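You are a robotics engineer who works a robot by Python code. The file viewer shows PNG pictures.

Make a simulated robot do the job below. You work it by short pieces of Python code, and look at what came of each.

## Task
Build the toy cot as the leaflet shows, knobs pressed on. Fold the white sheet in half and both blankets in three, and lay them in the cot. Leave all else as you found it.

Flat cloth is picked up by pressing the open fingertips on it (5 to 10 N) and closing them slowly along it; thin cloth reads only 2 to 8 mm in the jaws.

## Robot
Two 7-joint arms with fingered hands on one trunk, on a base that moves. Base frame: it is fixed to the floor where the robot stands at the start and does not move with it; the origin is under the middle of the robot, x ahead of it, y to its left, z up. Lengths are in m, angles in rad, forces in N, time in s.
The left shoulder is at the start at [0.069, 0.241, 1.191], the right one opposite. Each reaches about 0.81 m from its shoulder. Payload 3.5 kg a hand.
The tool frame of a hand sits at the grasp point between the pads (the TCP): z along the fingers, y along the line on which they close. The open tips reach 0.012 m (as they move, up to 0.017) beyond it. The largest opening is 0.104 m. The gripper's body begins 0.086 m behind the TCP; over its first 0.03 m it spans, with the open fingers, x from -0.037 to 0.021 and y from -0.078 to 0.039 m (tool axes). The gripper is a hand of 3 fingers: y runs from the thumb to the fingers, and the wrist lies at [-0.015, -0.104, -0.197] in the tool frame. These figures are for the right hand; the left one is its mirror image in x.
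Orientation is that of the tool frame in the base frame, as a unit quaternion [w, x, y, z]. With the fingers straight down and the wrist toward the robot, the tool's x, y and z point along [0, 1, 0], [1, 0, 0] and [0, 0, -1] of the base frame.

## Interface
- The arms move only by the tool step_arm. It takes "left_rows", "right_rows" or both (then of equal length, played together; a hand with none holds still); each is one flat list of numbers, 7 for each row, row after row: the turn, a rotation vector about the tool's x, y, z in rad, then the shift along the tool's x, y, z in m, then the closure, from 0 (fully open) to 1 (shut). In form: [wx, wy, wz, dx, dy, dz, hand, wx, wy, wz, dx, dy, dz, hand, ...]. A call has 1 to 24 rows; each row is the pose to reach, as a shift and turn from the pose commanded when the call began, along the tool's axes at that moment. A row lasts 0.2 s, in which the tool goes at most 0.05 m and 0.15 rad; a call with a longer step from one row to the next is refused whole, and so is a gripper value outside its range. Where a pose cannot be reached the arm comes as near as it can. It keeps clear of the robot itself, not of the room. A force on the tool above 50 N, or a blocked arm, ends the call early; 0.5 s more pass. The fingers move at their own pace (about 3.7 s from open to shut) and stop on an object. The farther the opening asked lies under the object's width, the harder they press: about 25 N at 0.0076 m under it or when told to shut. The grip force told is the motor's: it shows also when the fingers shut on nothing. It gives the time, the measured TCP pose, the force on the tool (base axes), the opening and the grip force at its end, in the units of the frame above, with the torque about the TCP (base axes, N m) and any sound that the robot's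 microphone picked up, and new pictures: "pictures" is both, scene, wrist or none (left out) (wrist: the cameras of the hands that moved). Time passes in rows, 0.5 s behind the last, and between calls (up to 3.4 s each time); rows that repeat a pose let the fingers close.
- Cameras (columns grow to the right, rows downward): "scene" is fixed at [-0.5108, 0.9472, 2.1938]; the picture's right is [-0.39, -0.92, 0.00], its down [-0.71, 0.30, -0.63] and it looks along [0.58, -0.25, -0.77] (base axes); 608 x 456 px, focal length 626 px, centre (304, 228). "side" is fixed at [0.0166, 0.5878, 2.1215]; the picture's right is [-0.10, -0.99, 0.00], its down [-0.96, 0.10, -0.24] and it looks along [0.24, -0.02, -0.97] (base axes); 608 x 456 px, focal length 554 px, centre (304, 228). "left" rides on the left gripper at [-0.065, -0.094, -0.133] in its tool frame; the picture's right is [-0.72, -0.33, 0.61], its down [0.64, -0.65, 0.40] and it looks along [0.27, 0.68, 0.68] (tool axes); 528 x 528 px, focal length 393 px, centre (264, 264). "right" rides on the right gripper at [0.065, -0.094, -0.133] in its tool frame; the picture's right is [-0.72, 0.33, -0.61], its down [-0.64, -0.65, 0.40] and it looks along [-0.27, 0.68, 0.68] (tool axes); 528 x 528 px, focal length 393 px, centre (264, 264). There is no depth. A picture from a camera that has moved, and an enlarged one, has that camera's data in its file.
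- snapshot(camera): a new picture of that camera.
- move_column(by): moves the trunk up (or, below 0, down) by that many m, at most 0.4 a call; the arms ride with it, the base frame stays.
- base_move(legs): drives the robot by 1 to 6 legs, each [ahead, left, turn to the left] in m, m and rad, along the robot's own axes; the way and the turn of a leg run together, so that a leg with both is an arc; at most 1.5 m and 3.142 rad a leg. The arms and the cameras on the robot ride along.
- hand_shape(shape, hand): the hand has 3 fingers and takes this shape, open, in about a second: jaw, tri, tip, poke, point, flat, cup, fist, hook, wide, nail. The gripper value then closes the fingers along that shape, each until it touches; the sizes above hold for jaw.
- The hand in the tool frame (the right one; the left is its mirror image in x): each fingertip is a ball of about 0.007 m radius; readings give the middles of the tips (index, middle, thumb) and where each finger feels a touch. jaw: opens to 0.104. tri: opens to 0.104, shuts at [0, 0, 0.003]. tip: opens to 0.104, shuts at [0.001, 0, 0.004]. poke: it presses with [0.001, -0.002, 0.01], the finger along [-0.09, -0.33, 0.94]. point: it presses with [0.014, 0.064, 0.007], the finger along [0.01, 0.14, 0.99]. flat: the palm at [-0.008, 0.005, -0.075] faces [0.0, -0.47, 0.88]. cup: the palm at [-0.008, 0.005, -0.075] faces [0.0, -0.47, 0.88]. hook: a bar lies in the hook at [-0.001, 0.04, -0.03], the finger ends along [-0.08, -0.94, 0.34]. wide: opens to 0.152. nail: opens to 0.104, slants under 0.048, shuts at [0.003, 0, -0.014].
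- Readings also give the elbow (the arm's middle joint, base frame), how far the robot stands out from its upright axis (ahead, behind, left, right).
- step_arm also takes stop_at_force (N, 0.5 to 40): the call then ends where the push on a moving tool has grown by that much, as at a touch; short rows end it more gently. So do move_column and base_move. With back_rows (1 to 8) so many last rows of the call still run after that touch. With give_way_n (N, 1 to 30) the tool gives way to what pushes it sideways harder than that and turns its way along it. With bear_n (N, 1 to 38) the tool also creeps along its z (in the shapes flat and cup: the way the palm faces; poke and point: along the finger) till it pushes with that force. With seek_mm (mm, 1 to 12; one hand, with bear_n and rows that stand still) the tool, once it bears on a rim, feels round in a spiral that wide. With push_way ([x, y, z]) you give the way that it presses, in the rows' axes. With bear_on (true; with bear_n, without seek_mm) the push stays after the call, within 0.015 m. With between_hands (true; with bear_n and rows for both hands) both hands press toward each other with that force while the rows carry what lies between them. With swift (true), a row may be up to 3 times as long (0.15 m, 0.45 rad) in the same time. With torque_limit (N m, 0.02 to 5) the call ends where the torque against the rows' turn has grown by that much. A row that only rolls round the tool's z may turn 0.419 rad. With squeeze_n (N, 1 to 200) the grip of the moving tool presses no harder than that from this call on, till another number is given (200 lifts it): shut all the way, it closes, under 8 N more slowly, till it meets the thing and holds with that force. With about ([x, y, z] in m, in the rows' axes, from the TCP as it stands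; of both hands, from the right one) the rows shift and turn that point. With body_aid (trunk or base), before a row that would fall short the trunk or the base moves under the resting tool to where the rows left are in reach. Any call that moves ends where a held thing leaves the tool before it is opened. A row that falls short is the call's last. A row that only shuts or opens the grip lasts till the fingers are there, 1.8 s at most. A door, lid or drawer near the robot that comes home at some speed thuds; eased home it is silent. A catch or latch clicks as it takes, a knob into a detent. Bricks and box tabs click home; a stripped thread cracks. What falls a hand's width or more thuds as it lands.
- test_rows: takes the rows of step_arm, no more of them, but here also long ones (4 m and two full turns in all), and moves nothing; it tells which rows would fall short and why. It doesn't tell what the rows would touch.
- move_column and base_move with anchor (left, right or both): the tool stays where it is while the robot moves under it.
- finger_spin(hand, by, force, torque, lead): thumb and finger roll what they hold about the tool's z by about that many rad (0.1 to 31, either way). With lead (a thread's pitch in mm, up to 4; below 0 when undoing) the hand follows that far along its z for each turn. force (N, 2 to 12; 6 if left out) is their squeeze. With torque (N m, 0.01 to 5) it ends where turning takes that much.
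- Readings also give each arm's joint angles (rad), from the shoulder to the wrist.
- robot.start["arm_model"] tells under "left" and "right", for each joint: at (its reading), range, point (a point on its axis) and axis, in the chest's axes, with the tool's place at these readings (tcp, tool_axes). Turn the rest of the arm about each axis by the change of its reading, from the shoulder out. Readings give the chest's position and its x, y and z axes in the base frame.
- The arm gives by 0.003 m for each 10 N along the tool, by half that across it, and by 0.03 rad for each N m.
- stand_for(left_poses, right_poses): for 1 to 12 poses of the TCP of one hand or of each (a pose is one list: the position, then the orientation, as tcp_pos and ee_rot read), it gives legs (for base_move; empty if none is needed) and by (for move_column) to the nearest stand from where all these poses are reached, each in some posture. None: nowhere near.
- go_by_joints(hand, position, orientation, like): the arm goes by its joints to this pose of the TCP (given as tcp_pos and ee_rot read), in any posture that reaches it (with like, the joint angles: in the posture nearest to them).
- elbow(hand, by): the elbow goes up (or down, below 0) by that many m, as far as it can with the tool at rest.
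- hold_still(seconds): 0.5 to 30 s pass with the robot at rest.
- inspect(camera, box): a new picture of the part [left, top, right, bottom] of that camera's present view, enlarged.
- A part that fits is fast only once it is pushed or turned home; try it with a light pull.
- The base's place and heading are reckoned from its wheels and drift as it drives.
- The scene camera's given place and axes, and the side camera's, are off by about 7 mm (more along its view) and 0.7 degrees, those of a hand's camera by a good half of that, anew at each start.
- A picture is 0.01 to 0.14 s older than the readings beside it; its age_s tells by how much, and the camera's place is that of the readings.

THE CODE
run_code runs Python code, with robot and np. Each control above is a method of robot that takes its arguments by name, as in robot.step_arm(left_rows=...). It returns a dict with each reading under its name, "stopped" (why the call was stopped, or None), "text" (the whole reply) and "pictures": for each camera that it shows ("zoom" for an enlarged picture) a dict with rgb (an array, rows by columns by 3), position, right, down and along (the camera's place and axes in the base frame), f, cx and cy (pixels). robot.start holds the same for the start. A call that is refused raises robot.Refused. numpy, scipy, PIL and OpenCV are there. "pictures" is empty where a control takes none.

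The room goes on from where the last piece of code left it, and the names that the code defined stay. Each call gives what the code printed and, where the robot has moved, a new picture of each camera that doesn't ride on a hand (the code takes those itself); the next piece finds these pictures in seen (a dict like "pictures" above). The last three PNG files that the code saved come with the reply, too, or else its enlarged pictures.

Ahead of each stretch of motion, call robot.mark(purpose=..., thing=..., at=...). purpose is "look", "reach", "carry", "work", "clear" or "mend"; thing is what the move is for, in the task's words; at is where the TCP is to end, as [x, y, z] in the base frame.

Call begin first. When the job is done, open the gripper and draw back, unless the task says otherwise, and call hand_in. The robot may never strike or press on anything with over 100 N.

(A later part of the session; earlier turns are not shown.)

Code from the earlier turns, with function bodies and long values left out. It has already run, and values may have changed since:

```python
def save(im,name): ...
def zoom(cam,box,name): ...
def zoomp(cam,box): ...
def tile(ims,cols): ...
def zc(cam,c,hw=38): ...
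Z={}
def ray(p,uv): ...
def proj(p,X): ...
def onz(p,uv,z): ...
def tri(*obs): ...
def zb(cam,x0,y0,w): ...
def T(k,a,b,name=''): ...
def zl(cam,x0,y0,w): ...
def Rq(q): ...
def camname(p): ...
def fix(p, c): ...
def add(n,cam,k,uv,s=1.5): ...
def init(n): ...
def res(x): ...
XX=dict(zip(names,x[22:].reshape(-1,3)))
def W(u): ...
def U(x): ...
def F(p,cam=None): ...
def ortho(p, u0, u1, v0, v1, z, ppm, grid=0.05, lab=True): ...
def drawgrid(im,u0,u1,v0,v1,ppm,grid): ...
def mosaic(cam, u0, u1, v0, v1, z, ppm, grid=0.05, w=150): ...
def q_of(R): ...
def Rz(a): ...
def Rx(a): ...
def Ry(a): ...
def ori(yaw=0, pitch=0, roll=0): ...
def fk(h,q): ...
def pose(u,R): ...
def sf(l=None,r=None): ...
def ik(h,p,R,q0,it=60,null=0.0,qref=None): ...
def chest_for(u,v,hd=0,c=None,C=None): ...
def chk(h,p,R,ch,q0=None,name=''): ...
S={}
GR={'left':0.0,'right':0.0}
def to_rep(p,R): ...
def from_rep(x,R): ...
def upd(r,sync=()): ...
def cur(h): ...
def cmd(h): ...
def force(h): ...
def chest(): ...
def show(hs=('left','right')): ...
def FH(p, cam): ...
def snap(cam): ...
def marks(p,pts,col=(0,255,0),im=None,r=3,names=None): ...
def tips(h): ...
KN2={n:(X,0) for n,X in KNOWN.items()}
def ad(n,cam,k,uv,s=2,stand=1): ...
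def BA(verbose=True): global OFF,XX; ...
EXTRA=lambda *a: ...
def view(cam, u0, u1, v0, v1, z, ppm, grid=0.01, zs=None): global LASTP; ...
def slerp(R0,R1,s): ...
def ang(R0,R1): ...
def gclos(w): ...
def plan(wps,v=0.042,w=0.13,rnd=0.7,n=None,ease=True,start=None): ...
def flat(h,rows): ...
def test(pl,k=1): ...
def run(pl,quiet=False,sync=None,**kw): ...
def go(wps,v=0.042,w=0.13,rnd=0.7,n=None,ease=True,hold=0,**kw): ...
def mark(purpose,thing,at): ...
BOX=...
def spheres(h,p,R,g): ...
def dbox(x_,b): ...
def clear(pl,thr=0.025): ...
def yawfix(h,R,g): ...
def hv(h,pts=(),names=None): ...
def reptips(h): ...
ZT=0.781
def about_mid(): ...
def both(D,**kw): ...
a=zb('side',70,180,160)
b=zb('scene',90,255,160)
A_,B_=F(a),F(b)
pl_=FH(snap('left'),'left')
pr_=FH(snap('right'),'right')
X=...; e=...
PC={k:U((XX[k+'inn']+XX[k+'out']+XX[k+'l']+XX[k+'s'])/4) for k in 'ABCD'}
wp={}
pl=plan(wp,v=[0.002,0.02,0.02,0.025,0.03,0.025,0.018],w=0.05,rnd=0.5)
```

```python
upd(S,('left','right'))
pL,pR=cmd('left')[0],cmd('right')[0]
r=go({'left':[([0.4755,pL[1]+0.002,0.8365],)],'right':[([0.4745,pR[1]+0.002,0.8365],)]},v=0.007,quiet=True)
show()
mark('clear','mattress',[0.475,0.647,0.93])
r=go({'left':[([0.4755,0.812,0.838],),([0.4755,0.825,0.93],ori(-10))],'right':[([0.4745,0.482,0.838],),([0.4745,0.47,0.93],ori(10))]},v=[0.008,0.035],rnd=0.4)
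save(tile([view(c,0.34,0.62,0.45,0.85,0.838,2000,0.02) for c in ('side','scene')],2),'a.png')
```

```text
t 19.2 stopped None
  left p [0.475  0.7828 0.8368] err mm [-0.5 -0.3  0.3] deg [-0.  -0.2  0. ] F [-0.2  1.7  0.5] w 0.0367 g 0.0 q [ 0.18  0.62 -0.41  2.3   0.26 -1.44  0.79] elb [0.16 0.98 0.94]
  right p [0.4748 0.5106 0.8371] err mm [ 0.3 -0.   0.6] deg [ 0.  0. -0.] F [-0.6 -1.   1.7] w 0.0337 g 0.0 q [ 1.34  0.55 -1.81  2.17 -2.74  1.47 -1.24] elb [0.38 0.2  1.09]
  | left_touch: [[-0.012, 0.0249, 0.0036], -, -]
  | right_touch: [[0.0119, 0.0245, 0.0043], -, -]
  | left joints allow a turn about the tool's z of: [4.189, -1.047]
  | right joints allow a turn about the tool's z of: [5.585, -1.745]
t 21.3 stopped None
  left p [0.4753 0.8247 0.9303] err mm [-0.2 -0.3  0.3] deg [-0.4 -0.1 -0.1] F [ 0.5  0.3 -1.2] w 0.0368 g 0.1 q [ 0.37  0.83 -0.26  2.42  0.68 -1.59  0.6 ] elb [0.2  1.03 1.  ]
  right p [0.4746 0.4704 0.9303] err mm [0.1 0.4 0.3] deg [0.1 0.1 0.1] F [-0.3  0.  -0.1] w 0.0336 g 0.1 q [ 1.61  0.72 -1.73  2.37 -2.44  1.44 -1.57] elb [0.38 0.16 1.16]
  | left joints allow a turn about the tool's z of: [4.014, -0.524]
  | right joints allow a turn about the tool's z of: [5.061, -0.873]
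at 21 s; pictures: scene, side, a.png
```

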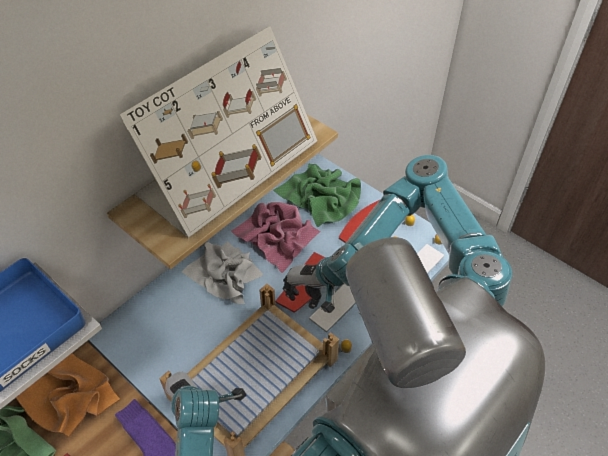

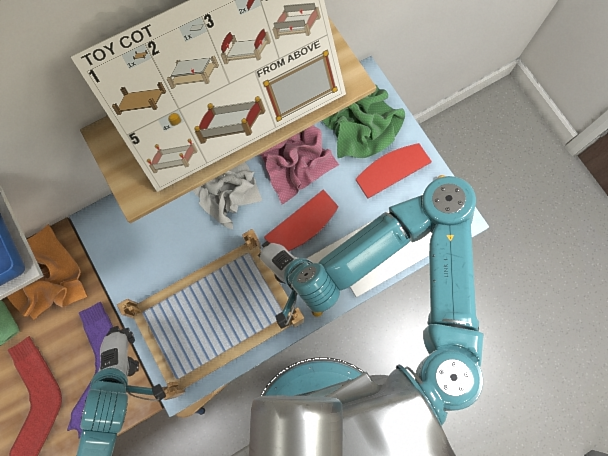

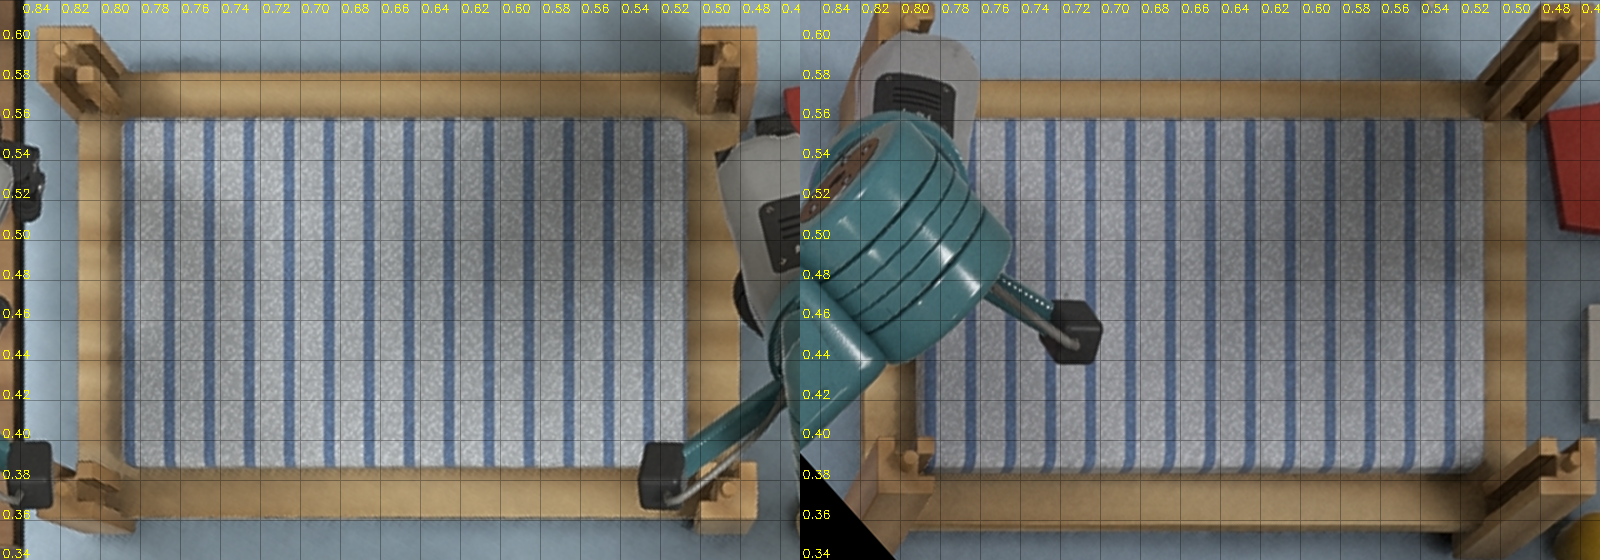

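```python
def fkw(h,q,ch=None):
    c,C=ch or chest();p,R,Pj,A=fk(h,q);return C@p+c,C@R,Pj@C.T+c
ch=chest();print(ch[0])
q0=np.array(S['right_joint angles'])
for tgt,yw in (([0.56,0.31,0.93],9),([0.52,0.30,0.95],9),([0.50,0.2,0.97],9),([0.55,0.05,0.93],0)):
    q1=chk('right',tgt,ori(yw),ch)
    path=np.array([np.r_[fkw('right',q0+(q1-q0)*s)[0],fkw('right',q0+(q1-q0)*s)[2][5]] for s in np.linspace(0,1,9)])
    a_,b_=path[0,:3],path[-1,:3];d=(b_-a_)/np.linalg.norm(b_-a_)
    dev=[np.linalg.norm(x_-a_-np.clip((x_-a_)@d,0,np.linalg.norm(b_-a_))*d) for x_ in path[:,:3]]
    print(np.round(path[:,:3],2).tolist(),np.round(max(dev),3))
print()
for h,p,R,n in [('right',[0.56,0.52,1.04],ori(-10,0),'G1'),('left',[0.55,0.58,1.04],ori(-10,90),'R1'),
  ('right',[0.56,0.50,1.02],ori(-10,-15),'G1'),('left',[0.55,0.56,1.02],ori(-10,75),'R1'),
  ('right',[0.44,0.57,1.0],ori(90,45),'G2'),('left',[0.5,0.59,1.01],ori(-90,45),'R2'),
  ('right',[0.55,0.55,1.04],ori(0,90),'G3'),('left',[0.55,0.61,1.06],ori(0,0),'R3'),
  ('left',[0.371,0.647,0.865],ori(0),'near'),('left',[0.371,0.647,0.94],ori(0),'near'),('left',[0.371,0.647,0.865],ori(-180),'near'),('left',[0.371,0.647,0.94],ori(-180),'near')]:
    chk(h,p,R,ch,name=n,q0=np.array([1.2,0.8,-1.2,1.8,1.5,-1.3,-1.5]) if n=='near' and R[0,1]<0 else None)
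```

```text
[0.1082 0.5749 1.1948]
             right e=0.000 [ 0.68  0.88 -0.5   2.09  0.75 -1.43  0.58] elb [0.26 0.11 1.03] wr [0.46 0.28 1.13] marg 0.42
[[0.47, 0.47, 0.93], [0.4, 0.56, 0.95], [0.37, 0.62, 1.04], [0.41, 0.63, 1.15], [0.51, 0.59, 1.22], [0.61, 0.5, 1.2], [0.66, 0.41, 1.12], [0.64, 0.34, 1.01], [0.56, 0.31, 0.93]] 0.311
             right e=0.000 [ 0.61  1.03 -0.45  2.26  0.83 -1.43  0.67] elb [0.23 0.08 1.06] wr [0.42 0.27 1.15] marg 0.25
[[0.47, 0.47, 0.93], [0.39, 0.56, 0.95], [0.36, 0.62, 1.04], [0.4, 0.62, 1.15], [0.49, 0.57, 1.22], [0.59, 0.49, 1.2], [0.63, 0.4, 1.12], [0.6, 0.33, 1.02], [0.52, 0.3, 0.95]] 0.304
             right e=0.000 [-0.16  1.51  0.25  2.19  1.17 -0.99  0.55] elb [0.15 0.03 1.17] wr [0.4  0.17 1.17] marg 0.32
[[0.47, 0.47, 0.93], [0.4, 0.54, 0.94], [0.38, 0.57, 1.02], [0.43, 0.55, 1.11], [0.52, 0.47, 1.15], [0.59, 0.36, 1.13], [0.61, 0.26, 1.07], [0.57, 0.21, 1.01], [0.5, 0.2, 0.97]] 0.224
             right e=0.000 [-0.42  1.71  0.22  1.63  1.57 -0.59  0.17] elb [0.18 0.04 1.22] wr [0.45 0.03 1.13] marg 0.73
[[0.47, 0.47, 0.93], [0.41, 0.51, 0.92], [0.4, 0.53, 0.97], [0.48, 0.5, 1.02], [0.57, 0.39, 1.04], [0.63, 0.24, 1.01], [0.62, 0.1, 0.97], [0.58, 0.04, 0.94], [0.55, 0.05, 0.93]] 0.135

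G1           right e=0.090 [ 1.09  0.03 -0.7   1.94  0.17 -1.99  0.91] elb [0.39 0.35 1.03] wr [0.45 0.52 1.24] marg 0.02
R1           left  e=0.000 [-0.02 -0.2  -0.49  1.86  0.15  0.46 -0.5 ] elb [0.11 0.74 0.9 ] wr [0.36 0.63 0.94] marg 0.20
G1           right e=0.000 [ 1.82  0.45 -1.57  1.76  1.3  -1.57  1.49] elb [0.41 0.23 1.23] wr [0.51 0.49 1.24] marg 0.43
R1           left  e=0.000 [-0.12 -0.32 -0.5   1.98  0.53  0.15 -0.99] elb [0.08 0.71 0.91] wr [0.34 0.61 0.97] marg 0.08
G2           right e=0.000 [ 1.33  0.91 -1.56  2.05 -0.36  0.4   1.53] elb [0.32 0.11 1.12] wr [0.46 0.36 1.07] marg 0.46
R2           left  e=0.000 [ 0.67  0.42 -0.46  1.8   1.8  -1.15 -0.94] elb [0.29 0.93 0.96] wr [0.52 0.8  1.08] marg 0.71
G3           right e=0.000 [ 0.06 -0.07 -0.64  1.85  0.72  0.66 -1.11] elb [0.13 0.37 0.89] wr [0.35 0.53 0.94] marg 0.33
R3           left  e=0.000 [ 1.89  0.38 -1.55  1.93  1.11 -1.58  1.54] elb [0.41 0.9  1.24] wr [0.45 0.63 1.26] marg 0.43
near         left  e=0.000 [-0.14 -0.09 -0.71  2.47 -0.6  -1.69  0.34] elb [0.07 0.77 0.9 ] wr [0.27 0.66 1.06] marg 0.04
near         left  e=0.038 [-0.04 -0.34 -0.75  2.49 -0.78 -1.92  0.05] elb [0.1  0.7  0.91] wr [0.28 0.64 1.12] marg 0.02
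near         left  e=0.000 [ 1.42  0.37 -1.65  1.76  1.91 -1.56 -1.78] elb [0.4  0.9  1.11] wr [0.48 0.63 1.06] marg 0.45
near         left  e=0.000 [ 1.58  0.39 -1.6   1.84  2.08 -1.61 -1.7 ] elb [0.41 0.9  1.15] wr [0.48 0.63 1.14] marg 0.40
at 21 s; pictures: none, as the robot has not moved
```

```python
def follow(h,rows,q0=None,pr=True):
    c,C=chest();q=np.array(S[h+'_joint angles']) if q0 is None else np.array(q0);o=[]
    for p,R,g_ in rows:
        q,e=ik(h,C.T@(p-c),C.T@R,q,it=24,null=0.06);o.append(np.r_[q,e,fkw(h,q)[2][3]])
    o=np.array(o)
    if pr: print(h,'q..,err,elbow');print(np.round(o[::-1][::max(1,len(o)//6)][::-1],2))
    return o
g84=gclos(0.083)
pl=plan({'right':[([0.475,0.36,0.965],ori(5),g84)]})
o=follow('right',pl['right']);qa=o[-1,:7]
for q1s in ([-0.42,1.71,0.22,1.63,1.57,-0.59,0.17],[0.5,1.15,-0.6,1.3,1.2,-0.7,0.0]):
    c,C=chest();q1,e=ik('right',C.T@(np.array([0.56,0.04,0.90])-c),C.T@ori(0),q1s);print(np.round(q1,2),e)
    rows=[fkw('right',qa+(q1-qa)*s)[:2]+(g84,) for s in np.linspace(0,1,21)]
    print([np.round(r_[0],2).tolist() for r_ in rows[::2]]);clear({'right':rows},0.08)
```

```text
right q..,err,elbow
[[ 1.63  0.76 -1.74  2.38 -2.43  1.43 -1.57  0.    0.37  0.15  1.17]
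 [ 1.65  0.87 -1.73  2.42 -2.4   1.4  -1.62  0.    0.35  0.12  1.17]
 [ 1.67  0.99 -1.71  2.46 -2.37  1.37 -1.68  0.    0.32  0.1   1.18]
 [ 1.67  1.11 -1.68  2.47 -2.33  1.34 -1.76  0.    0.29  0.08  1.18]
 [ 1.66  1.15 -1.66  2.48 -2.31  1.33 -1.79  0.    0.28  0.07  1.18]]
[-0.66  1.82  0.27  1.52  1.75 -0.41  0.07] 2.110862280744854e-06
[[0.47, 0.36, 0.97], [0.43, 0.4, 0.94], [0.41, 0.43, 0.96], [0.44, 0.43, 1.0], [0.5, 0.38, 1.03], [0.56, 0.3, 1.04], [0.6, 0.2, 1.02], [0.61, 0.11, 0.99], [0.6, 0.04, 0.96], [0.58, 0.02, 0.93], [0.56, 0.04, 0.9]]
rows 21 close: {('right', 'B'): (0.0681, 'tip', 5), ('right', 'shelf'): (0.0684, 'tip', 11)}
[ 0.5   1.39 -0.49  1.52  1.37 -0.8   0.06] 1.7376821801956795e-05
[[0.47, 0.36, 0.97], [0.44, 0.41, 0.96], [0.44, 0.46, 0.99], [0.47, 0.47, 1.05], [0.54, 0.45, 1.1], [0.62, 0.38, 1.13], [0.67, 0.27, 1.11], [0.69, 0.17, 1.06], [0.67, 0.08, 1.0], [0.62, 0.04, 0.94], [0.56, 0.04, 0.9]]
rows 21 close: {('right', 'shelf'): (-0.0152, 'tip', 12), ('right', 'leaflet'): (0.0021, 'tip', 13)}
at 21 s; pictures: none, as the robot has not moved
```

```python
mark('reach','red end board',[0.578,0.033,0.792])
run(pl,quiet=True)
c,C=chest();q1,e=ik('right',C.T@(np.array([0.56,0.04,0.90])-c),C.T@ori(0),[-0.42,1.71,0.22,1.63,1.57,-0.59,0.17])
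qa=np.array(S['right_joint angles'])
rows=[fkw('right',qa+(q1-qa)*s)[:2]+(g84,) for s in np.linspace(0,1,21)];clear({'right':rows},0.08)
x_,R_=to_rep([0.56,0.04,0.90],ori(0))
r=upd(robot.go_by_joints(hand='right',position=[float(a) for a in x_],orientation=[float(a) for a in q_of(R_)],like=[float(a) for a in q1]),('right',))
show()
save(tile([marks(FH(snap('right'),'right'),list(tips('right'))+[U(XX[n]) for n in XX])],1),'a.png')
```

```text
rows 21 close: {('right', 'B'): (0.0689, 'tip', 5), ('right', 'shelf'): (0.0682, 'tip', 11)}
t 27.9 stopped None
  left p [0.4755 0.8248 0.9301] err mm [ 0.  -0.2  0.1] deg [-0.4 -0.1 -0. ] F [-0.6 -0.3 -0.5] w 0.0368 g 0.0 q [ 0.38  0.83 -0.26  2.42  0.68 -1.59  0.6 ] elb [0.2  1.03 0.99]
  right p [0.5601 0.0397 0.8998] err mm [0. 0. 0.] deg [0. 0. 0.] F [-0.6 -0.2  0.4] w 0.0854 g 0.2 q [-0.65  1.82  0.27  1.53  1.73 -0.41  0.09] elb [0.21 0.04 1.23]
at 28 s; pictures: scene, side, a.png
```

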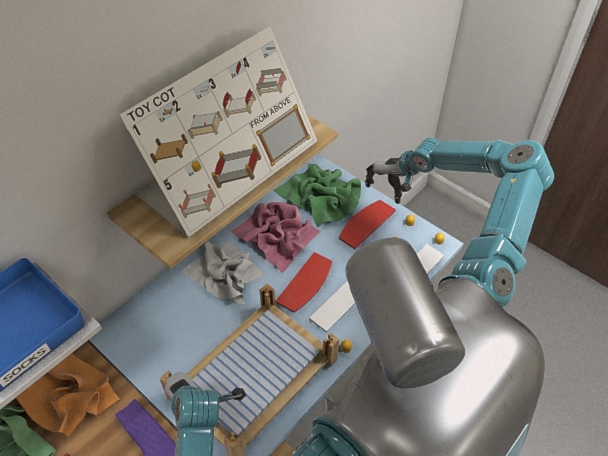

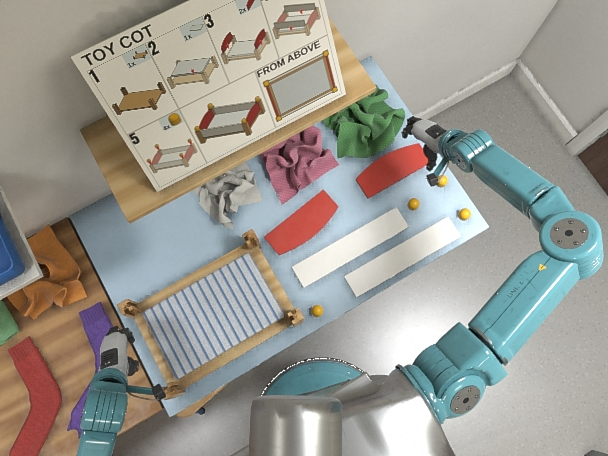

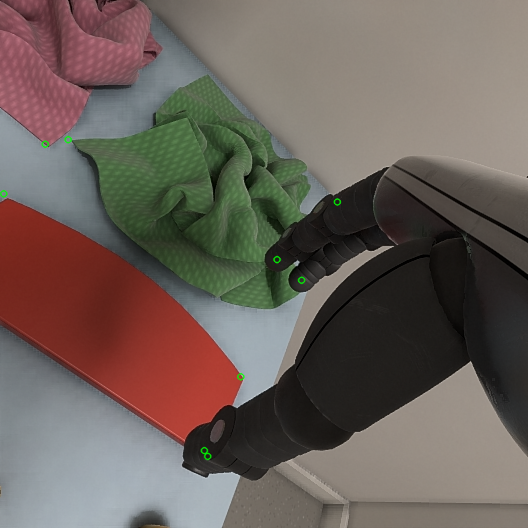

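```python
Z['right','3a']=zl('right',0,110,110);Z['right','3b']=zl('right',190,320,110)
Z['side','3h']=zb('side',385,105,104);Z['scene','3h']=zb('scene',345,150,104)
save(tile([Z['right','3a']['rgb'],Z['right','3b']['rgb'],marks(F(Z['side','3h']),tips('right'),r=17),marks(F(Z['scene','3h']),tips('right'),r=15)],2),'a.png')
save(tile([view('side',0.32,0.52,-0.05,0.22,0.789,3500,0.01),view('side',0.32,0.52,0.2,0.47,0.789,3500,0.01)],1),'b.png')
```

```text
at 28 s; pictures: a.png, b.png
```

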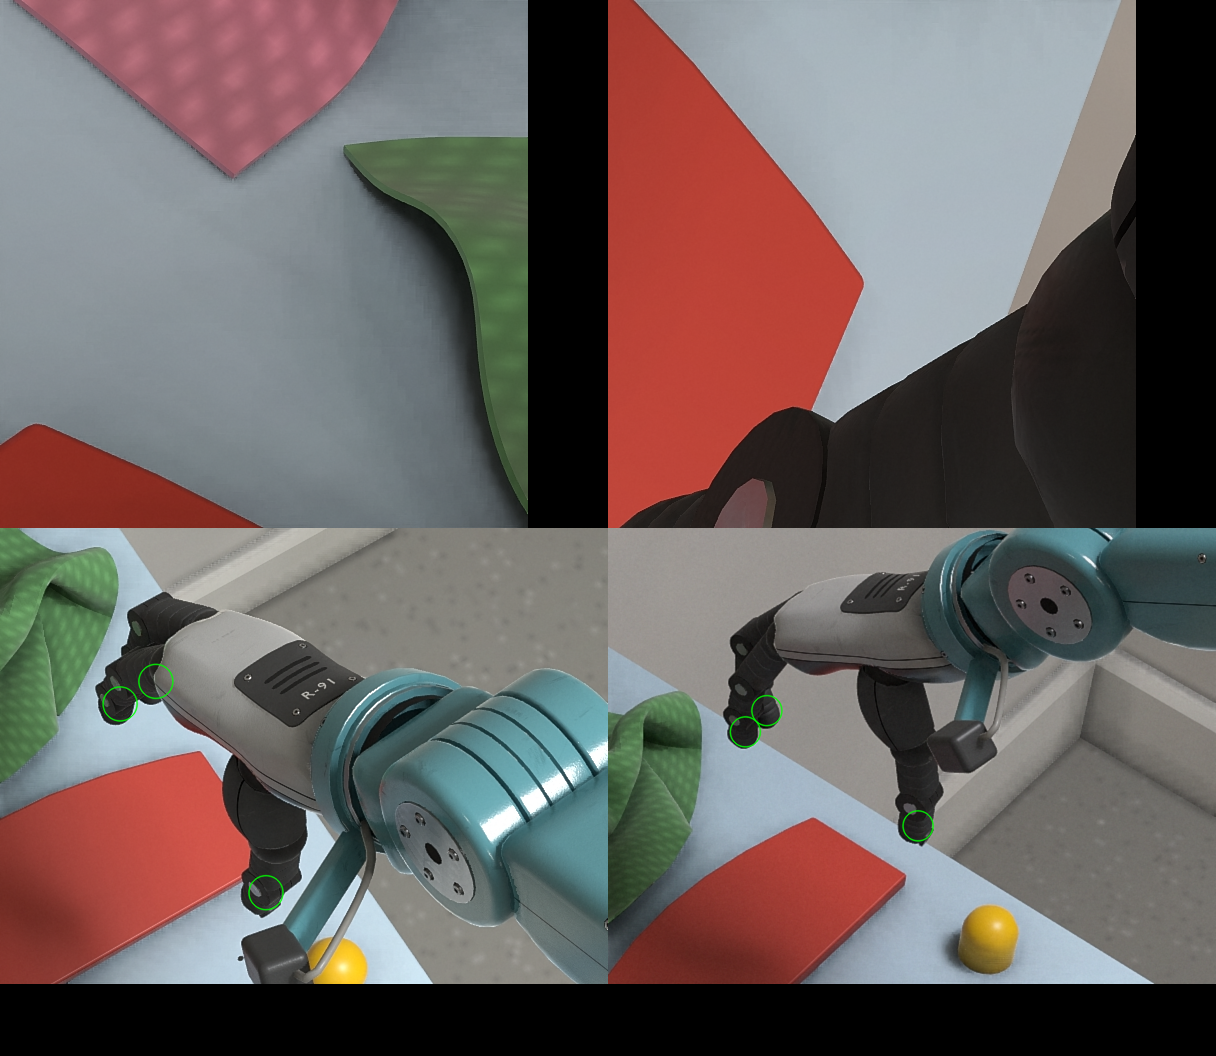

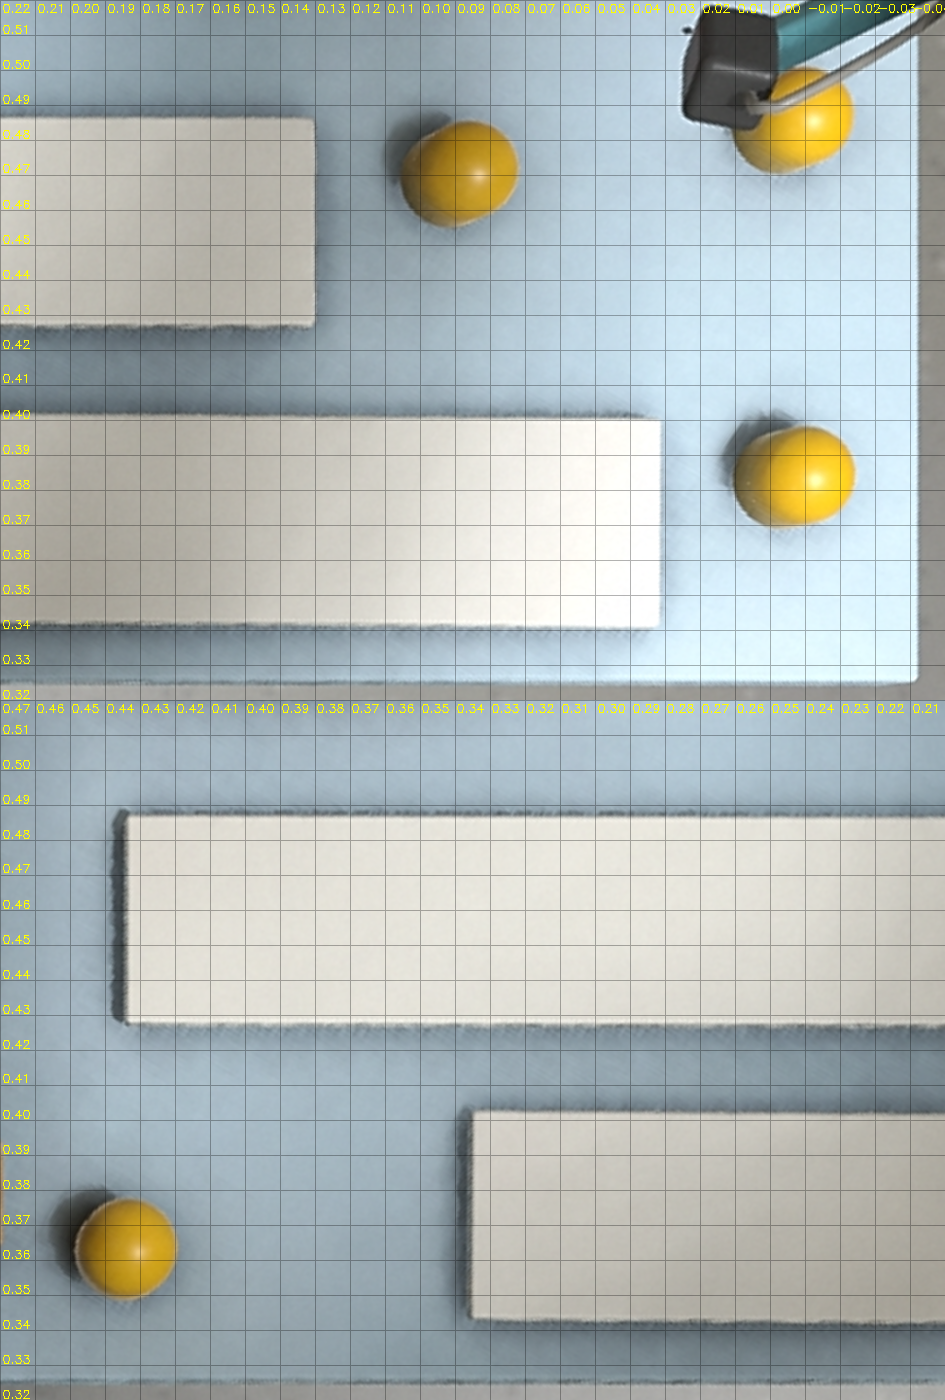

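```python
ad('pk','right','3a',(234,174),3);ad('gr','right','3a',(345,146),3);ad('r2a','right','3a',(36,425),4);ad('r2c','right','3b',(864-608,283),4)
ad('r2c','side','3h',(201,752-528));ad('r2c','scene','3h',(814-608,818-528));ad('r2d','scene','3h',(906-608,876-528))
tr=reptips('right');KN2['3ri']=(tr[0],1);KN2['3rm']=(tr[1],1)
ad('3ri','side','3h',(116,707-528),3);ad('3ri','scene','3h',(743-608,733-528),3);ad('3rm','scene','3h',(768-608,714-528),3)
EXTRA=lambda zt,zb_,ztab,zp:[(ztab-0.7808)/0.0007]
BA()
for n in XX:
    if n[0] in 'rw': print(n,U(XX[n]))
print(cur('right'))
```

```text
rms 0.5113188944452058 
 {'side': array([ 0.0025,  0.    , -0.0024, -0.0048, -0.0011, -0.0083]), 'scene': array([0.0017, 0.0019, 0.0058, 0.0041, 0.0044, 0.0019]), 'left': array([ 0.0038, -0.0067,  0.0048, -0.0011, -0.002 ,  0.0004]), 'right': array([ 0.    , -0.0064, -0.0007, -0.0009,  0.002 ,  0.0017])} 
 {0: array([0., 0., 0., 0.]), 1: array([-0.0015,  0.0122,  0.0001, -0.0046])} sd [0.0011 0.0008 0.0003 0.0022] 
z [0.8857 0.7882 0.7807 0.8952] [0.0009 0.0008 0.0006 0.001 ]
r2a side [3.9268 0.4228]
A [0.5795 0.4894 0.8951] [0.5801 0.4889 0.8857]
B [0.3696 0.4897 0.8952] [0.3703 0.4891 0.8857]
C [0.3703 0.8092 0.8952] [0.3704 0.809  0.8857]
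D [0.5802 0.8093 0.8951] [0.5801 0.8091 0.8856]
r1a [0.5871 0.4564 0.7884]
r1b [0.619  0.2652 0.7888]
r1c [0.5602 0.2551 0.788 ]
r1d [0.5288 0.4463 0.7882]
r2a [0.6025 0.1806 0.7877]
r2b [0.5422 0.1791 0.7882]
r2c [ 0.6018 -0.0144  0.7883]
r2d [ 0.5432 -0.015   0.7883]
w1a [0.4869 0.4348 0.788 ]
w1b [0.4278 0.4347 0.7882]
(array([0.5596, 0.0424, 0.8997]), array([[ 0.0014,  1.    ,  0.0022],
       [ 1.    , -0.0014, -0.0034],
       [-0.0034,  0.0022, -1.    ]]))
at 28 s; pictures: none, as the robot has not moved
```

```python
for k in 'ABCD': PC[k]=U((XX[k+'inn']+XX[k+'out']+XX[k+'l']+XX[k+'s'])/4);c=PC[k];BOX[k]=([c[0]-0.014,c[1]-0.014,ZT],[c[0]+0.014,c[1]+0.014,0.896])
BOX['plate']=([0.362,0.482,ZT],[0.588,0.816,0.838])
pG=np.array([0.53,0.56,1.0]);RG=ori(90,45)
def recv(pG,RG,off,kind):
    # pose of the receiving hand; off = pinch point in the giver's frame
    if kind=='far': M=np.array([[-1,0,0],[0,0,-1],[0,-1,0.]]).T
    elif kind=='far+': M=np.array([[1,0,0],[0,0,1],[0,-1,0.]]).T
    else: M=np.array([[1,0,0],[0,0,-1],[0,1,0.]]).T
    return pG+RG@np.array(off),RG@M
pR,RR_=recv(pG,RG,[0.062,0.0255,0.0072],'far');print(pR,np.degrees(ang(RR_,ori(-90,45))))
stt={'right':(np.array([0.578,0.033,0.792]),ori(0),1.0),'left':cmd('left')+(GR['left'],)}
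pl=plan({'right':[([0.575,0.04,0.85],ori(0)),([0.54,0.25,0.96],ori(45,15)),(pG,RG),(pG,RG)],
         'left':[([0.475,0.82,0.95],ori(-20)),([0.47,0.76,1.02],ori(-55,20)),(pR-0.07*RR_[:,2],RR_),(pR,RR_)]},start=stt)
clear(pl,0.04)
o=follow('right',pl['right']);o2=follow('left',pl['left'])
full={'right':[stt['right']]+pl['right'],'left':[stt['left']]+pl['left']}
full['right']=[(p,R,0.3) for p,R,_ in full['right']]
test(full)
```

```text
[0.468  0.5831 1.0129] 2.766476633701319e-14
rows 19 close: {('right', 'table'): (0.0149, 'tip', 0), 'hands': (0.0264, 'tip', 'fing', 18)}
right q..,err,elbow
[[-1.13  1.99  0.51  1.27  2.47 -0.16 -0.54  0.07  0.27  0.07  1.21]
 [-0.78  1.86  0.31  1.59  2.06 -0.25 -0.33  0.    0.22  0.05  1.23]
 [-0.65  1.73  0.39  1.82  2.09 -0.38 -0.61  0.    0.19  0.04  1.21]
 [-0.87  1.8   0.67  1.93  2.49 -0.4  -1.07  0.    0.22  0.05  1.22]
 [-1.13  1.99  1.07  1.92  2.84 -0.43 -1.57  0.09  0.27  0.07  1.22]
 [-1.13  2.22  1.35  1.87  2.84 -0.49 -1.76  0.24  0.33  0.12  1.25]
 [-1.13  2.29  1.39  1.84  2.84 -0.52 -1.8   0.26  0.34  0.13  1.25]]
left q..,err,elbow
[[ 0.42  0.89 -0.31  2.42  0.73 -1.55  0.62  0.    0.21  1.05  1.01]
 [ 0.49  1.06 -0.33  2.42  1.   -1.29  0.43  0.    0.2   1.08  1.05]
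 [ 0.49  1.13 -0.29  2.4   1.25 -1.03  0.14  0.    0.2   1.09  1.07]
 [ 0.54  1.07 -0.31  2.32  1.53 -0.93 -0.21  0.    0.21  1.08  1.06]
 [ 0.61  0.88 -0.36  2.19  1.74 -0.97 -0.5   0.    0.24  1.04  1.02]
 [ 0.67  0.64 -0.4   2.03  1.88 -1.08 -0.75  0.    0.27  0.99  0.99]
 [ 0.63  0.48 -0.51  1.94  1.78 -1.06 -0.87  0.    0.28  0.95  0.96]]
test: right hand would fall short: row 1, 2, 14, 15, 16, 17, 18, 19, 20 (row 1: joint 1 at its end (1 is at the shoulder); short by 0.021 m and 0.0 rad; another posture of the arm reaches the last pose; with body_aid the robot looks for a place from which the rows are in reach)
left fingertips at the last pose, as now bent (base frame): [[0.177, 0.715, 1.029], [0.193, 0.722, 1.029], [0.168, 0.751, 0.994]]
right fingertips at the last pose, as now bent (base frame): [[0.221, 0.771, 1.033], [0.236, 0.779, 1.034], [0.255, 0.71, 0.965]]
at 28 s; pictures: scene, side
```

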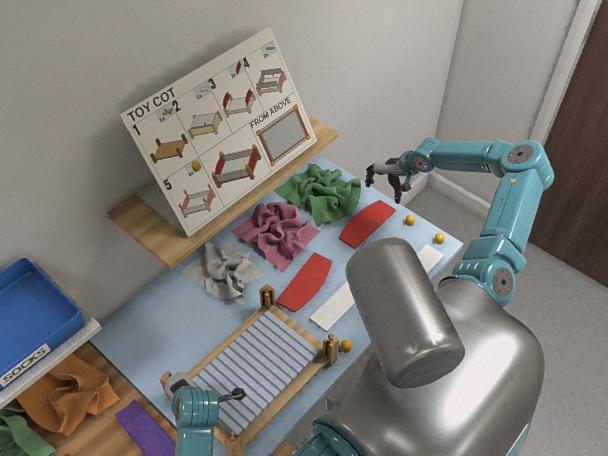

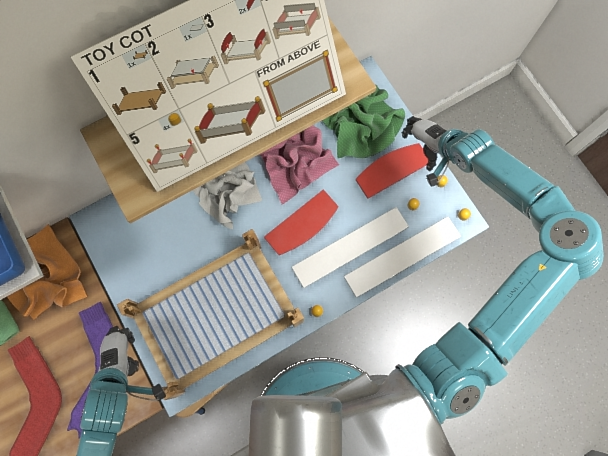

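```python
r=upd(robot.elbow(hand='right',by=-0.17));show(('right',))
o=follow('right',[stt['right']]+pl['right'])
test(full)
```

```text
t 29.4 stopped None
  right p [0.5597 0.0425 0.8997] err mm [0.  0.1 0. ] deg [0.3 0.3 0.1] F [-0.2 -0.2 -0.1] w 0.0854 g 0.1 q [-1.05  1.7   0.82  1.52  1.58 -0.56  0.1 ] elb [0.19 0.04 1.19]
  | right hand out of reach, approached as far as the arm can: row 1
right q..,err,elbow
[[-1.13  2.    0.48  1.26  2.59 -0.15 -0.64  0.06  0.27  0.07  1.21]
 [-0.77  1.87  0.29  1.59  2.09 -0.24 -0.35  0.    0.22  0.05  1.23]
 [-0.64  1.73  0.39  1.82  2.09 -0.38 -0.61  0.    0.19  0.04  1.21]
 [-0.87  1.8   0.67  1.93  2.49 -0.4  -1.07  0.    0.22  0.05  1.22]
 [-1.13  1.99  1.07  1.92  2.84 -0.43 -1.57  0.09  0.27  0.07  1.22]
 [-1.13  2.22  1.35  1.87  2.84 -0.49 -1.76  0.24  0.33  0.12  1.25]
 [-1.13  2.29  1.39  1.84  2.84 -0.52 -1.8   0.26  0.34  0.13  1.25]]
test: right hand would fall short: row 1, 2, 14, 15, 16, 17, 18, 19, 20 (row 1: joint 1 at its end (1 is at the shoulder); short by 0.021 m and 0.0 rad; another posture of the arm reaches the last pose; with body_aid the robot looks for a place from which the rows are in reach)
left fingertips at the last pose, as now bent (base frame): [[0.177, 0.715, 1.029], [0.193, 0.722, 1.029], [0.168, 0.751, 0.994]]
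right fingertips at the last pose, as now bent (base frame): [[0.221, 0.771, 1.033], [0.236, 0.779, 1.034], [0.255, 0.71, 0.965]]
at 29 s; pictures: scene, side
```

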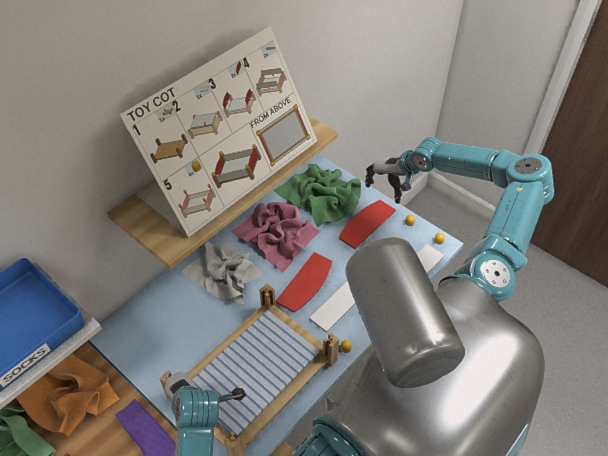

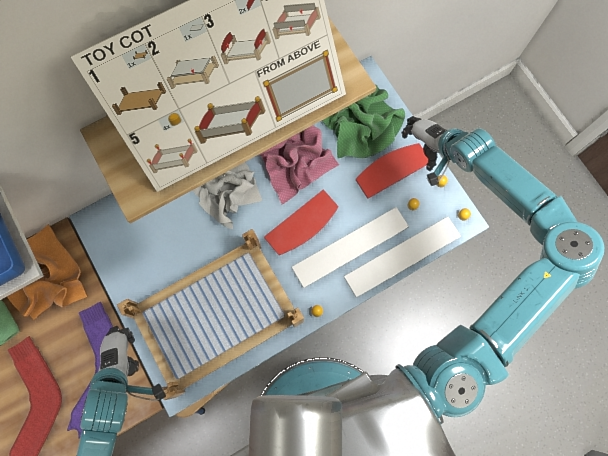

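```python
qa=np.array(S['right_joint angles']);c,C=chest()
best=[]
for seed in ([0.5,1.15,-0.6,1.3,1.2,-0.7,0.0],[0.2,1.0,-0.2,1.4,1.1,-0.8,0.1],[0.0,1.2,0.0,1.4,1.2,-0.7,0.1],[0.3,0.8,0.0,1.4,0.9,-0.9,0.1],[-0.3,1.2,0.3,1.4,1.2,-0.7,0.1]):
    q1,e=ik('right',C.T@(np.array([0.578,0.033,0.85])-c),C.T@ori(0),seed)
    rows=[fkw('right',qa+(q1-qa)*s)[:2]+(g84,) for s in np.linspace(0,1,11)]
    print(np.round(q1,2),round(e,4),np.round(fkw('right',q1)[2][3],2),[np.round(r_[0],2).tolist() for r_ in rows[::2]]);clear({'right':rows},0.06);best.append(q1)
o=follow('right',[stt['right']]+pl['right'],q0=best[1])
```

```text
[ 0.57  1.23 -0.54  1.34  1.33 -0.77 -0.07] 0.0 [0.2  0.06 1.1 ] [[0.56, 0.04, 0.9], [0.54, -0.01, 0.91], [0.52, -0.04, 0.9], [0.52, -0.04, 0.87], [0.54, -0.01, 0.85], [0.58, 0.03, 0.85]]
rows 11 close: {('right', 'table'): (0.0597, 'tip', 9)}
[ 0.43  1.09 -0.21  1.34  1.18 -0.92 -0.13] 0.0 [0.2  0.07 1.06] [[0.56, 0.04, 0.9], [0.53, -0.02, 0.91], [0.51, -0.05, 0.9], [0.51, -0.05, 0.88], [0.53, -0.02, 0.86], [0.58, 0.03, 0.85]]
rows 11 close: {('right', 'table'): (0.0598, 'tip', 9)}
[ 0.44  1.11 -0.25  1.34  1.2  -0.9  -0.12] 0.0 [0.2  0.07 1.07] [[0.56, 0.04, 0.9], [0.53, -0.02, 0.91], [0.51, -0.05, 0.9], [0.51, -0.05, 0.88], [0.53, -0.02, 0.86], [0.58, 0.03, 0.85]]
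rows 11 close: {('right', 'table'): (0.0599, 'tip', 9)}
[ 0.4   0.99 -0.04  1.34  1.07 -1.03 -0.19] 0.0 [0.2  0.09 1.04] [[0.56, 0.04, 0.9], [0.53, -0.03, 0.92], [0.5, -0.06, 0.91], [0.5, -0.06, 0.88], [0.53, -0.03, 0.86], [0.58, 0.03, 0.85]]
rows 11 close: {('right', 'table'): (0.0589, 'tip', 9)}
[ 0.44  1.12 -0.27  1.34  1.21 -0.9  -0.12] 0.0001 [0.2  0.07 1.07] [[0.56, 0.04, 0.9], [0.53, -0.02, 0.91], [0.51, -0.05, 0.9], [0.51, -0.05, 0.88], [0.53, -0.02, 0.86], [0.58, 0.03, 0.85]]
rows 11 close: {}
right q..,err,elbow
[[ 0.42  1.02 -0.24  1.25  1.16 -0.84 -0.2   0.    0.2   0.08  1.04]
 [ 0.26  1.18 -0.13  1.59  1.32 -0.88 -0.19  0.    0.17  0.06  1.08]
 [ 0.2   1.2  -0.04  1.82  1.54 -0.89 -0.4   0.    0.17  0.06  1.08]
 [ 0.36  1.07 -0.13  1.93  1.66 -0.99 -0.58  0.    0.19  0.08  1.05]
 [ 0.55  0.79 -0.29  1.9   1.74 -1.07 -0.74  0.    0.24  0.13  1.  ]
 [ 0.69  0.47 -0.43  1.72  1.81 -1.16 -0.97  0.    0.3   0.21  0.97]
 [ 0.72  0.39 -0.45  1.66  1.83 -1.19 -1.02  0.    0.31  0.23  0.97]]
at 29 s; pictures: none, as the robot has not moved
```

```python
def gbj(h,p,R,like):
    x_,R_=to_rep(p,R)
    r=upd(robot.go_by_joints(hand=h,position=[float(a) for a in x_],orientation=[float(a) for a in q_of(R_)],like=[float(a) for a in like]),(h,));show((h,));return r
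gbj('right',[0.578,0.033,0.85],ori(0),best[1])
test(full)
save(tile([view('right',0.52,0.66,-0.03,0.13,0.7885,4000,0.01)],1),'a.png')
```

```text
t 32.7 stopped None
  right p [0.5782 0.033  0.8497] err mm [0. 0. 0.] deg [0. 0. 0.] F [-0.9 -0.3 -0.1] w 0.0854 g 0.1 q [ 0.43  1.07 -0.18  1.33  1.16 -0.95 -0.14] elb [0.2  0.08 1.06]
test: every row is in reach
left fingertips at the last pose, as now bent (base frame): [[0.177, 0.715, 1.029], [0.193, 0.722, 1.029], [0.168, 0.751, 0.994]]
right fingertips at the last pose, as now bent (base frame): [[0.219, 0.771, 1.03], [0.235, 0.779, 1.031], [0.254, 0.71, 0.962]]
at 33 s; pictures: scene, side, a.png
```

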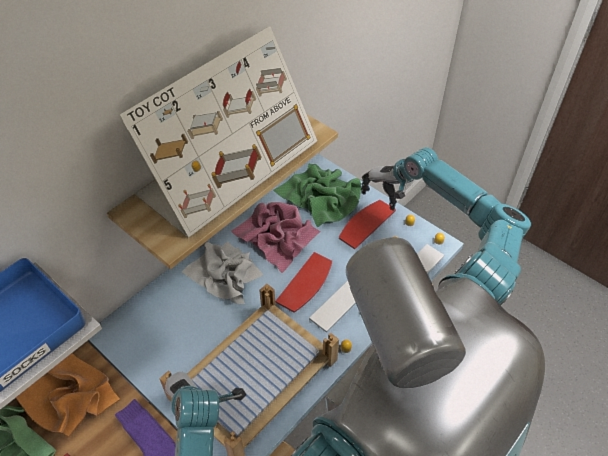

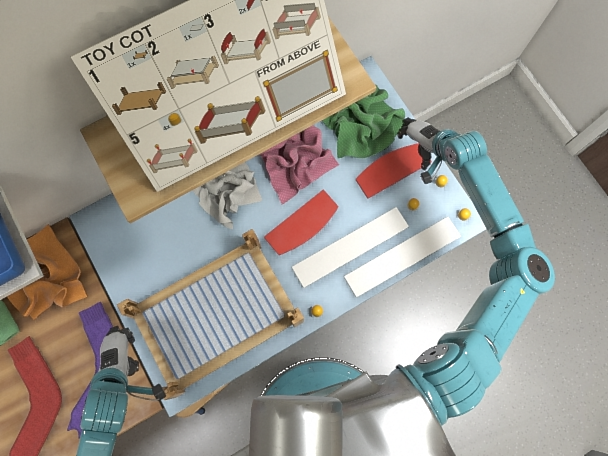

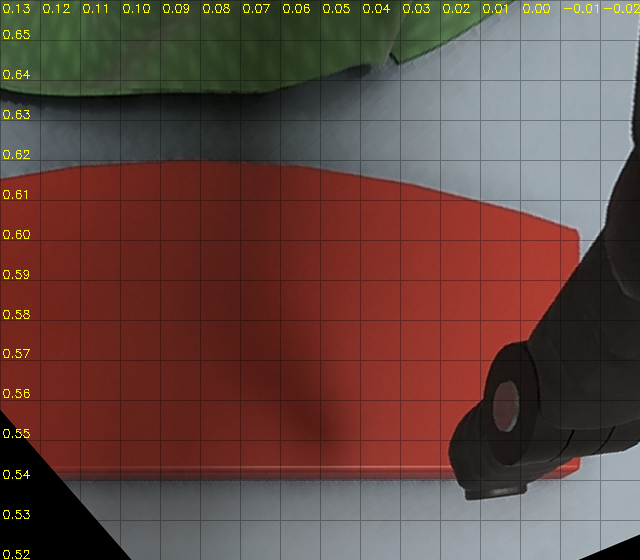

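```python
def pick_flat(h,p,R,gopen,press=3,squeeze=20):
    go({h:[([p[0],p[1],0.7945],R,gopen)]},v=0.025,quiet=True)
    pp,RR=cmd(h)
    r=run({h:[(pp,RR,gopen)]*2+[(pp,RR,1.0)]*2},bear_n=press,squeeze_n=squeeze)
    print(np.round(tips(h),4));return r
r=pick_flat('right',[0.5788,0.033],ori(0),g84)
save(tile([hv('right'),view('right',0.52,0.66,-0.01,0.15,0.7885,3700,0.01)],2),'a.png')
```

```text
t 36.2 stopped None
  right p [0.5791 0.0324 0.7923] err mm [0. 0. 0.] deg [0. 0. 0.] F [-1.  -0.4  3.8] w 0.0679 g 20.3 q [ 0.43  0.97 -0.22  1.19  1.15 -0.84 -0.26] elb [0.21 0.09 1.03]
  | left_mean force: [-0.63, -0.34, -0.9]
  | right_mean force: [-0.7, -0.34, 1.4]
  | right_touch: [[0.0073, 0.0372, 0.0053], [-0.01, 0.0338, 0.0052], [-0.0005, -0.0367, 0.0046]]
  | right joints allow a turn about the tool's z of: [2.094, -0.698]
[[0.6206 0.0385 0.7888]
 [0.6175 0.0217 0.7884]
 [0.5378 0.0317 0.7884]]
at 36 s; pictures: scene, side, a.png
```

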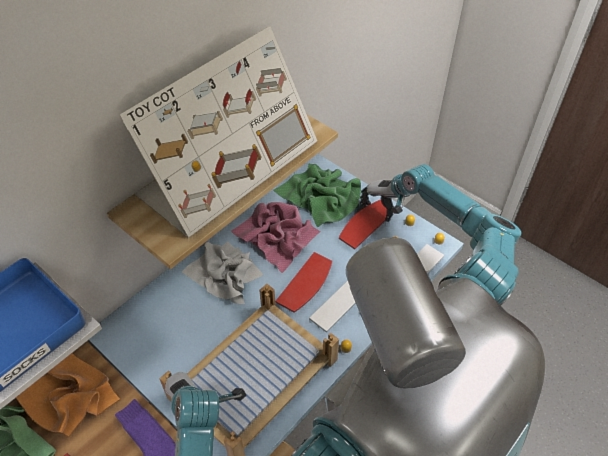

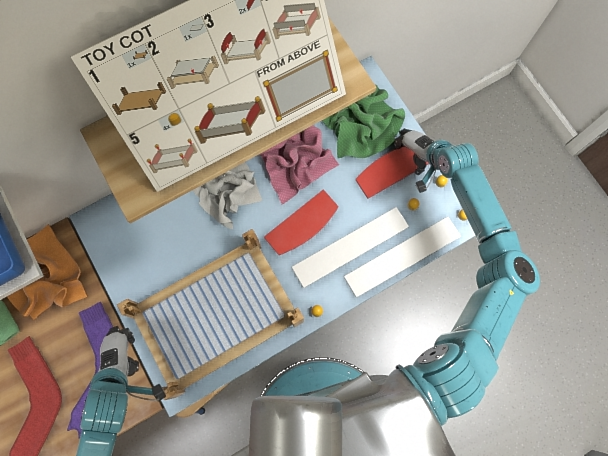

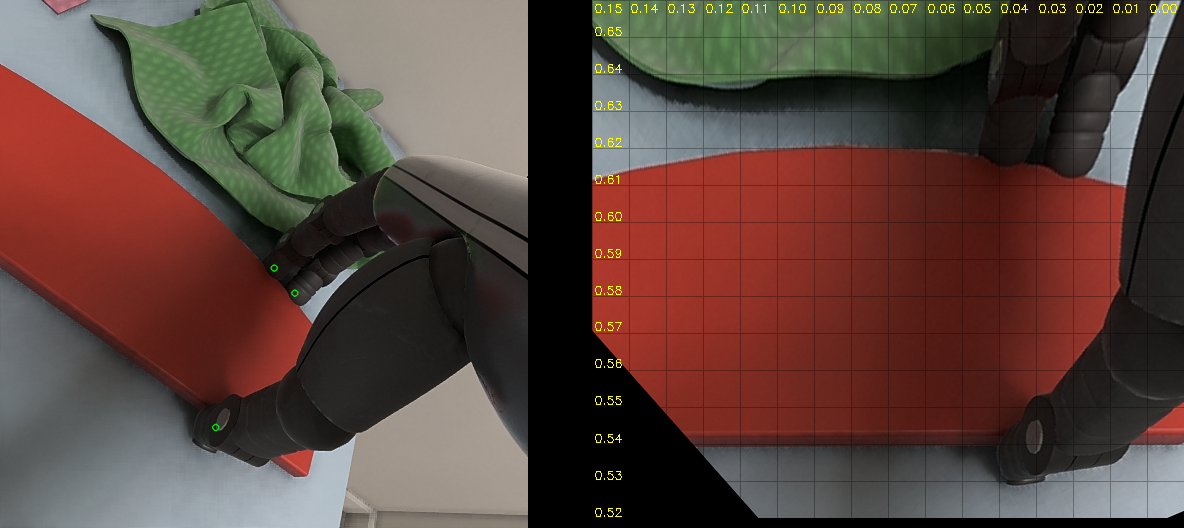

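```python
mark('carry','red end board',[0.475,0.809,0.88])
p,R=cmd('right')
r=go({'right':[(p+[0,0,0.012],),(p+[-0.003,0.005,0.06],)]},v=[0.006,0.02],rnd=0.3)
save(tile([hv('right')],2),'a.png')
```

```text
t 37.4 stopped stopped in row 5 (right hand): the held thing left the tool; the commanded pose is now the measured one
  right p [0.5764 0.0357 0.831 ] err mm [0. 0. 0.] deg [0. 0. 0.] F [ 0.   0.1 -0.5] w 0.0274 g 0.1 q [ 0.4   1.05 -0.18  1.32  1.15 -0.9  -0.16] elb [0.2  0.08 1.05]
  | right joints allow a turn about the tool's z of: [2.269, -0.873]
  | stopped in row 5 (right hand): the held thing left the tool; the commanded pose is now the measured one
at 37 s; pictures: scene, side, a.png
```

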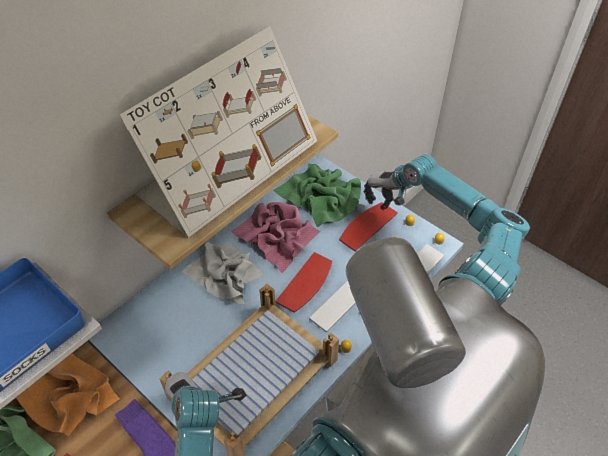

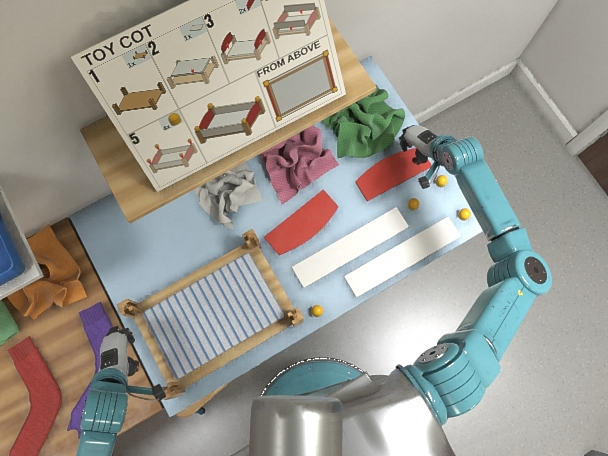

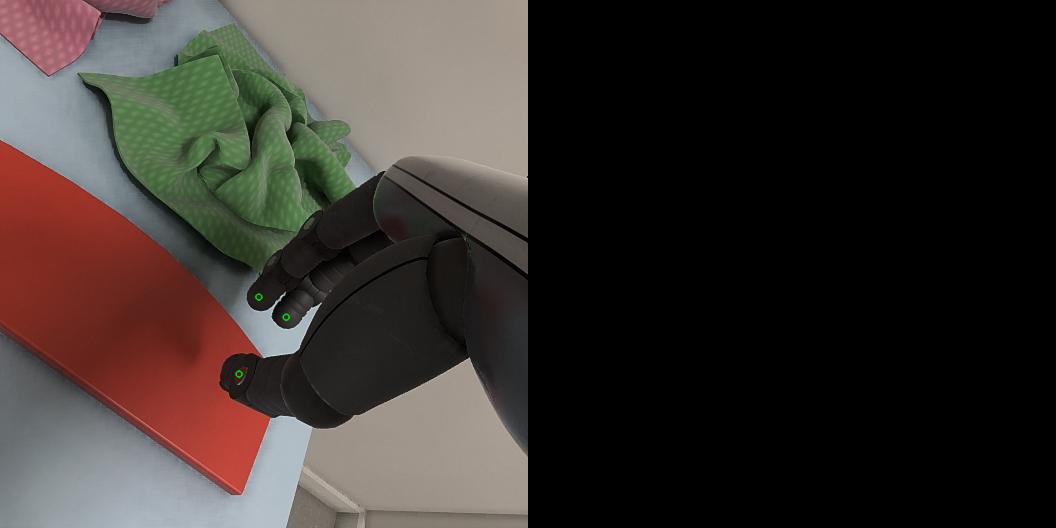

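```python
save(tile([view(c,0.51,0.66,-0.04,0.21,0.7885,3000,0.01) for c in ('side','scene','right')],1),'a.png')
print(S['right_fingertips'],S['right_width'])
```

```text
[[0.0066, 0.0202, 0.0038], [-0.0112, 0.0221, 0.0042], [0.0001, -0.0186, 0.003]] 0.0274
at 38 s; pictures: a.png
```

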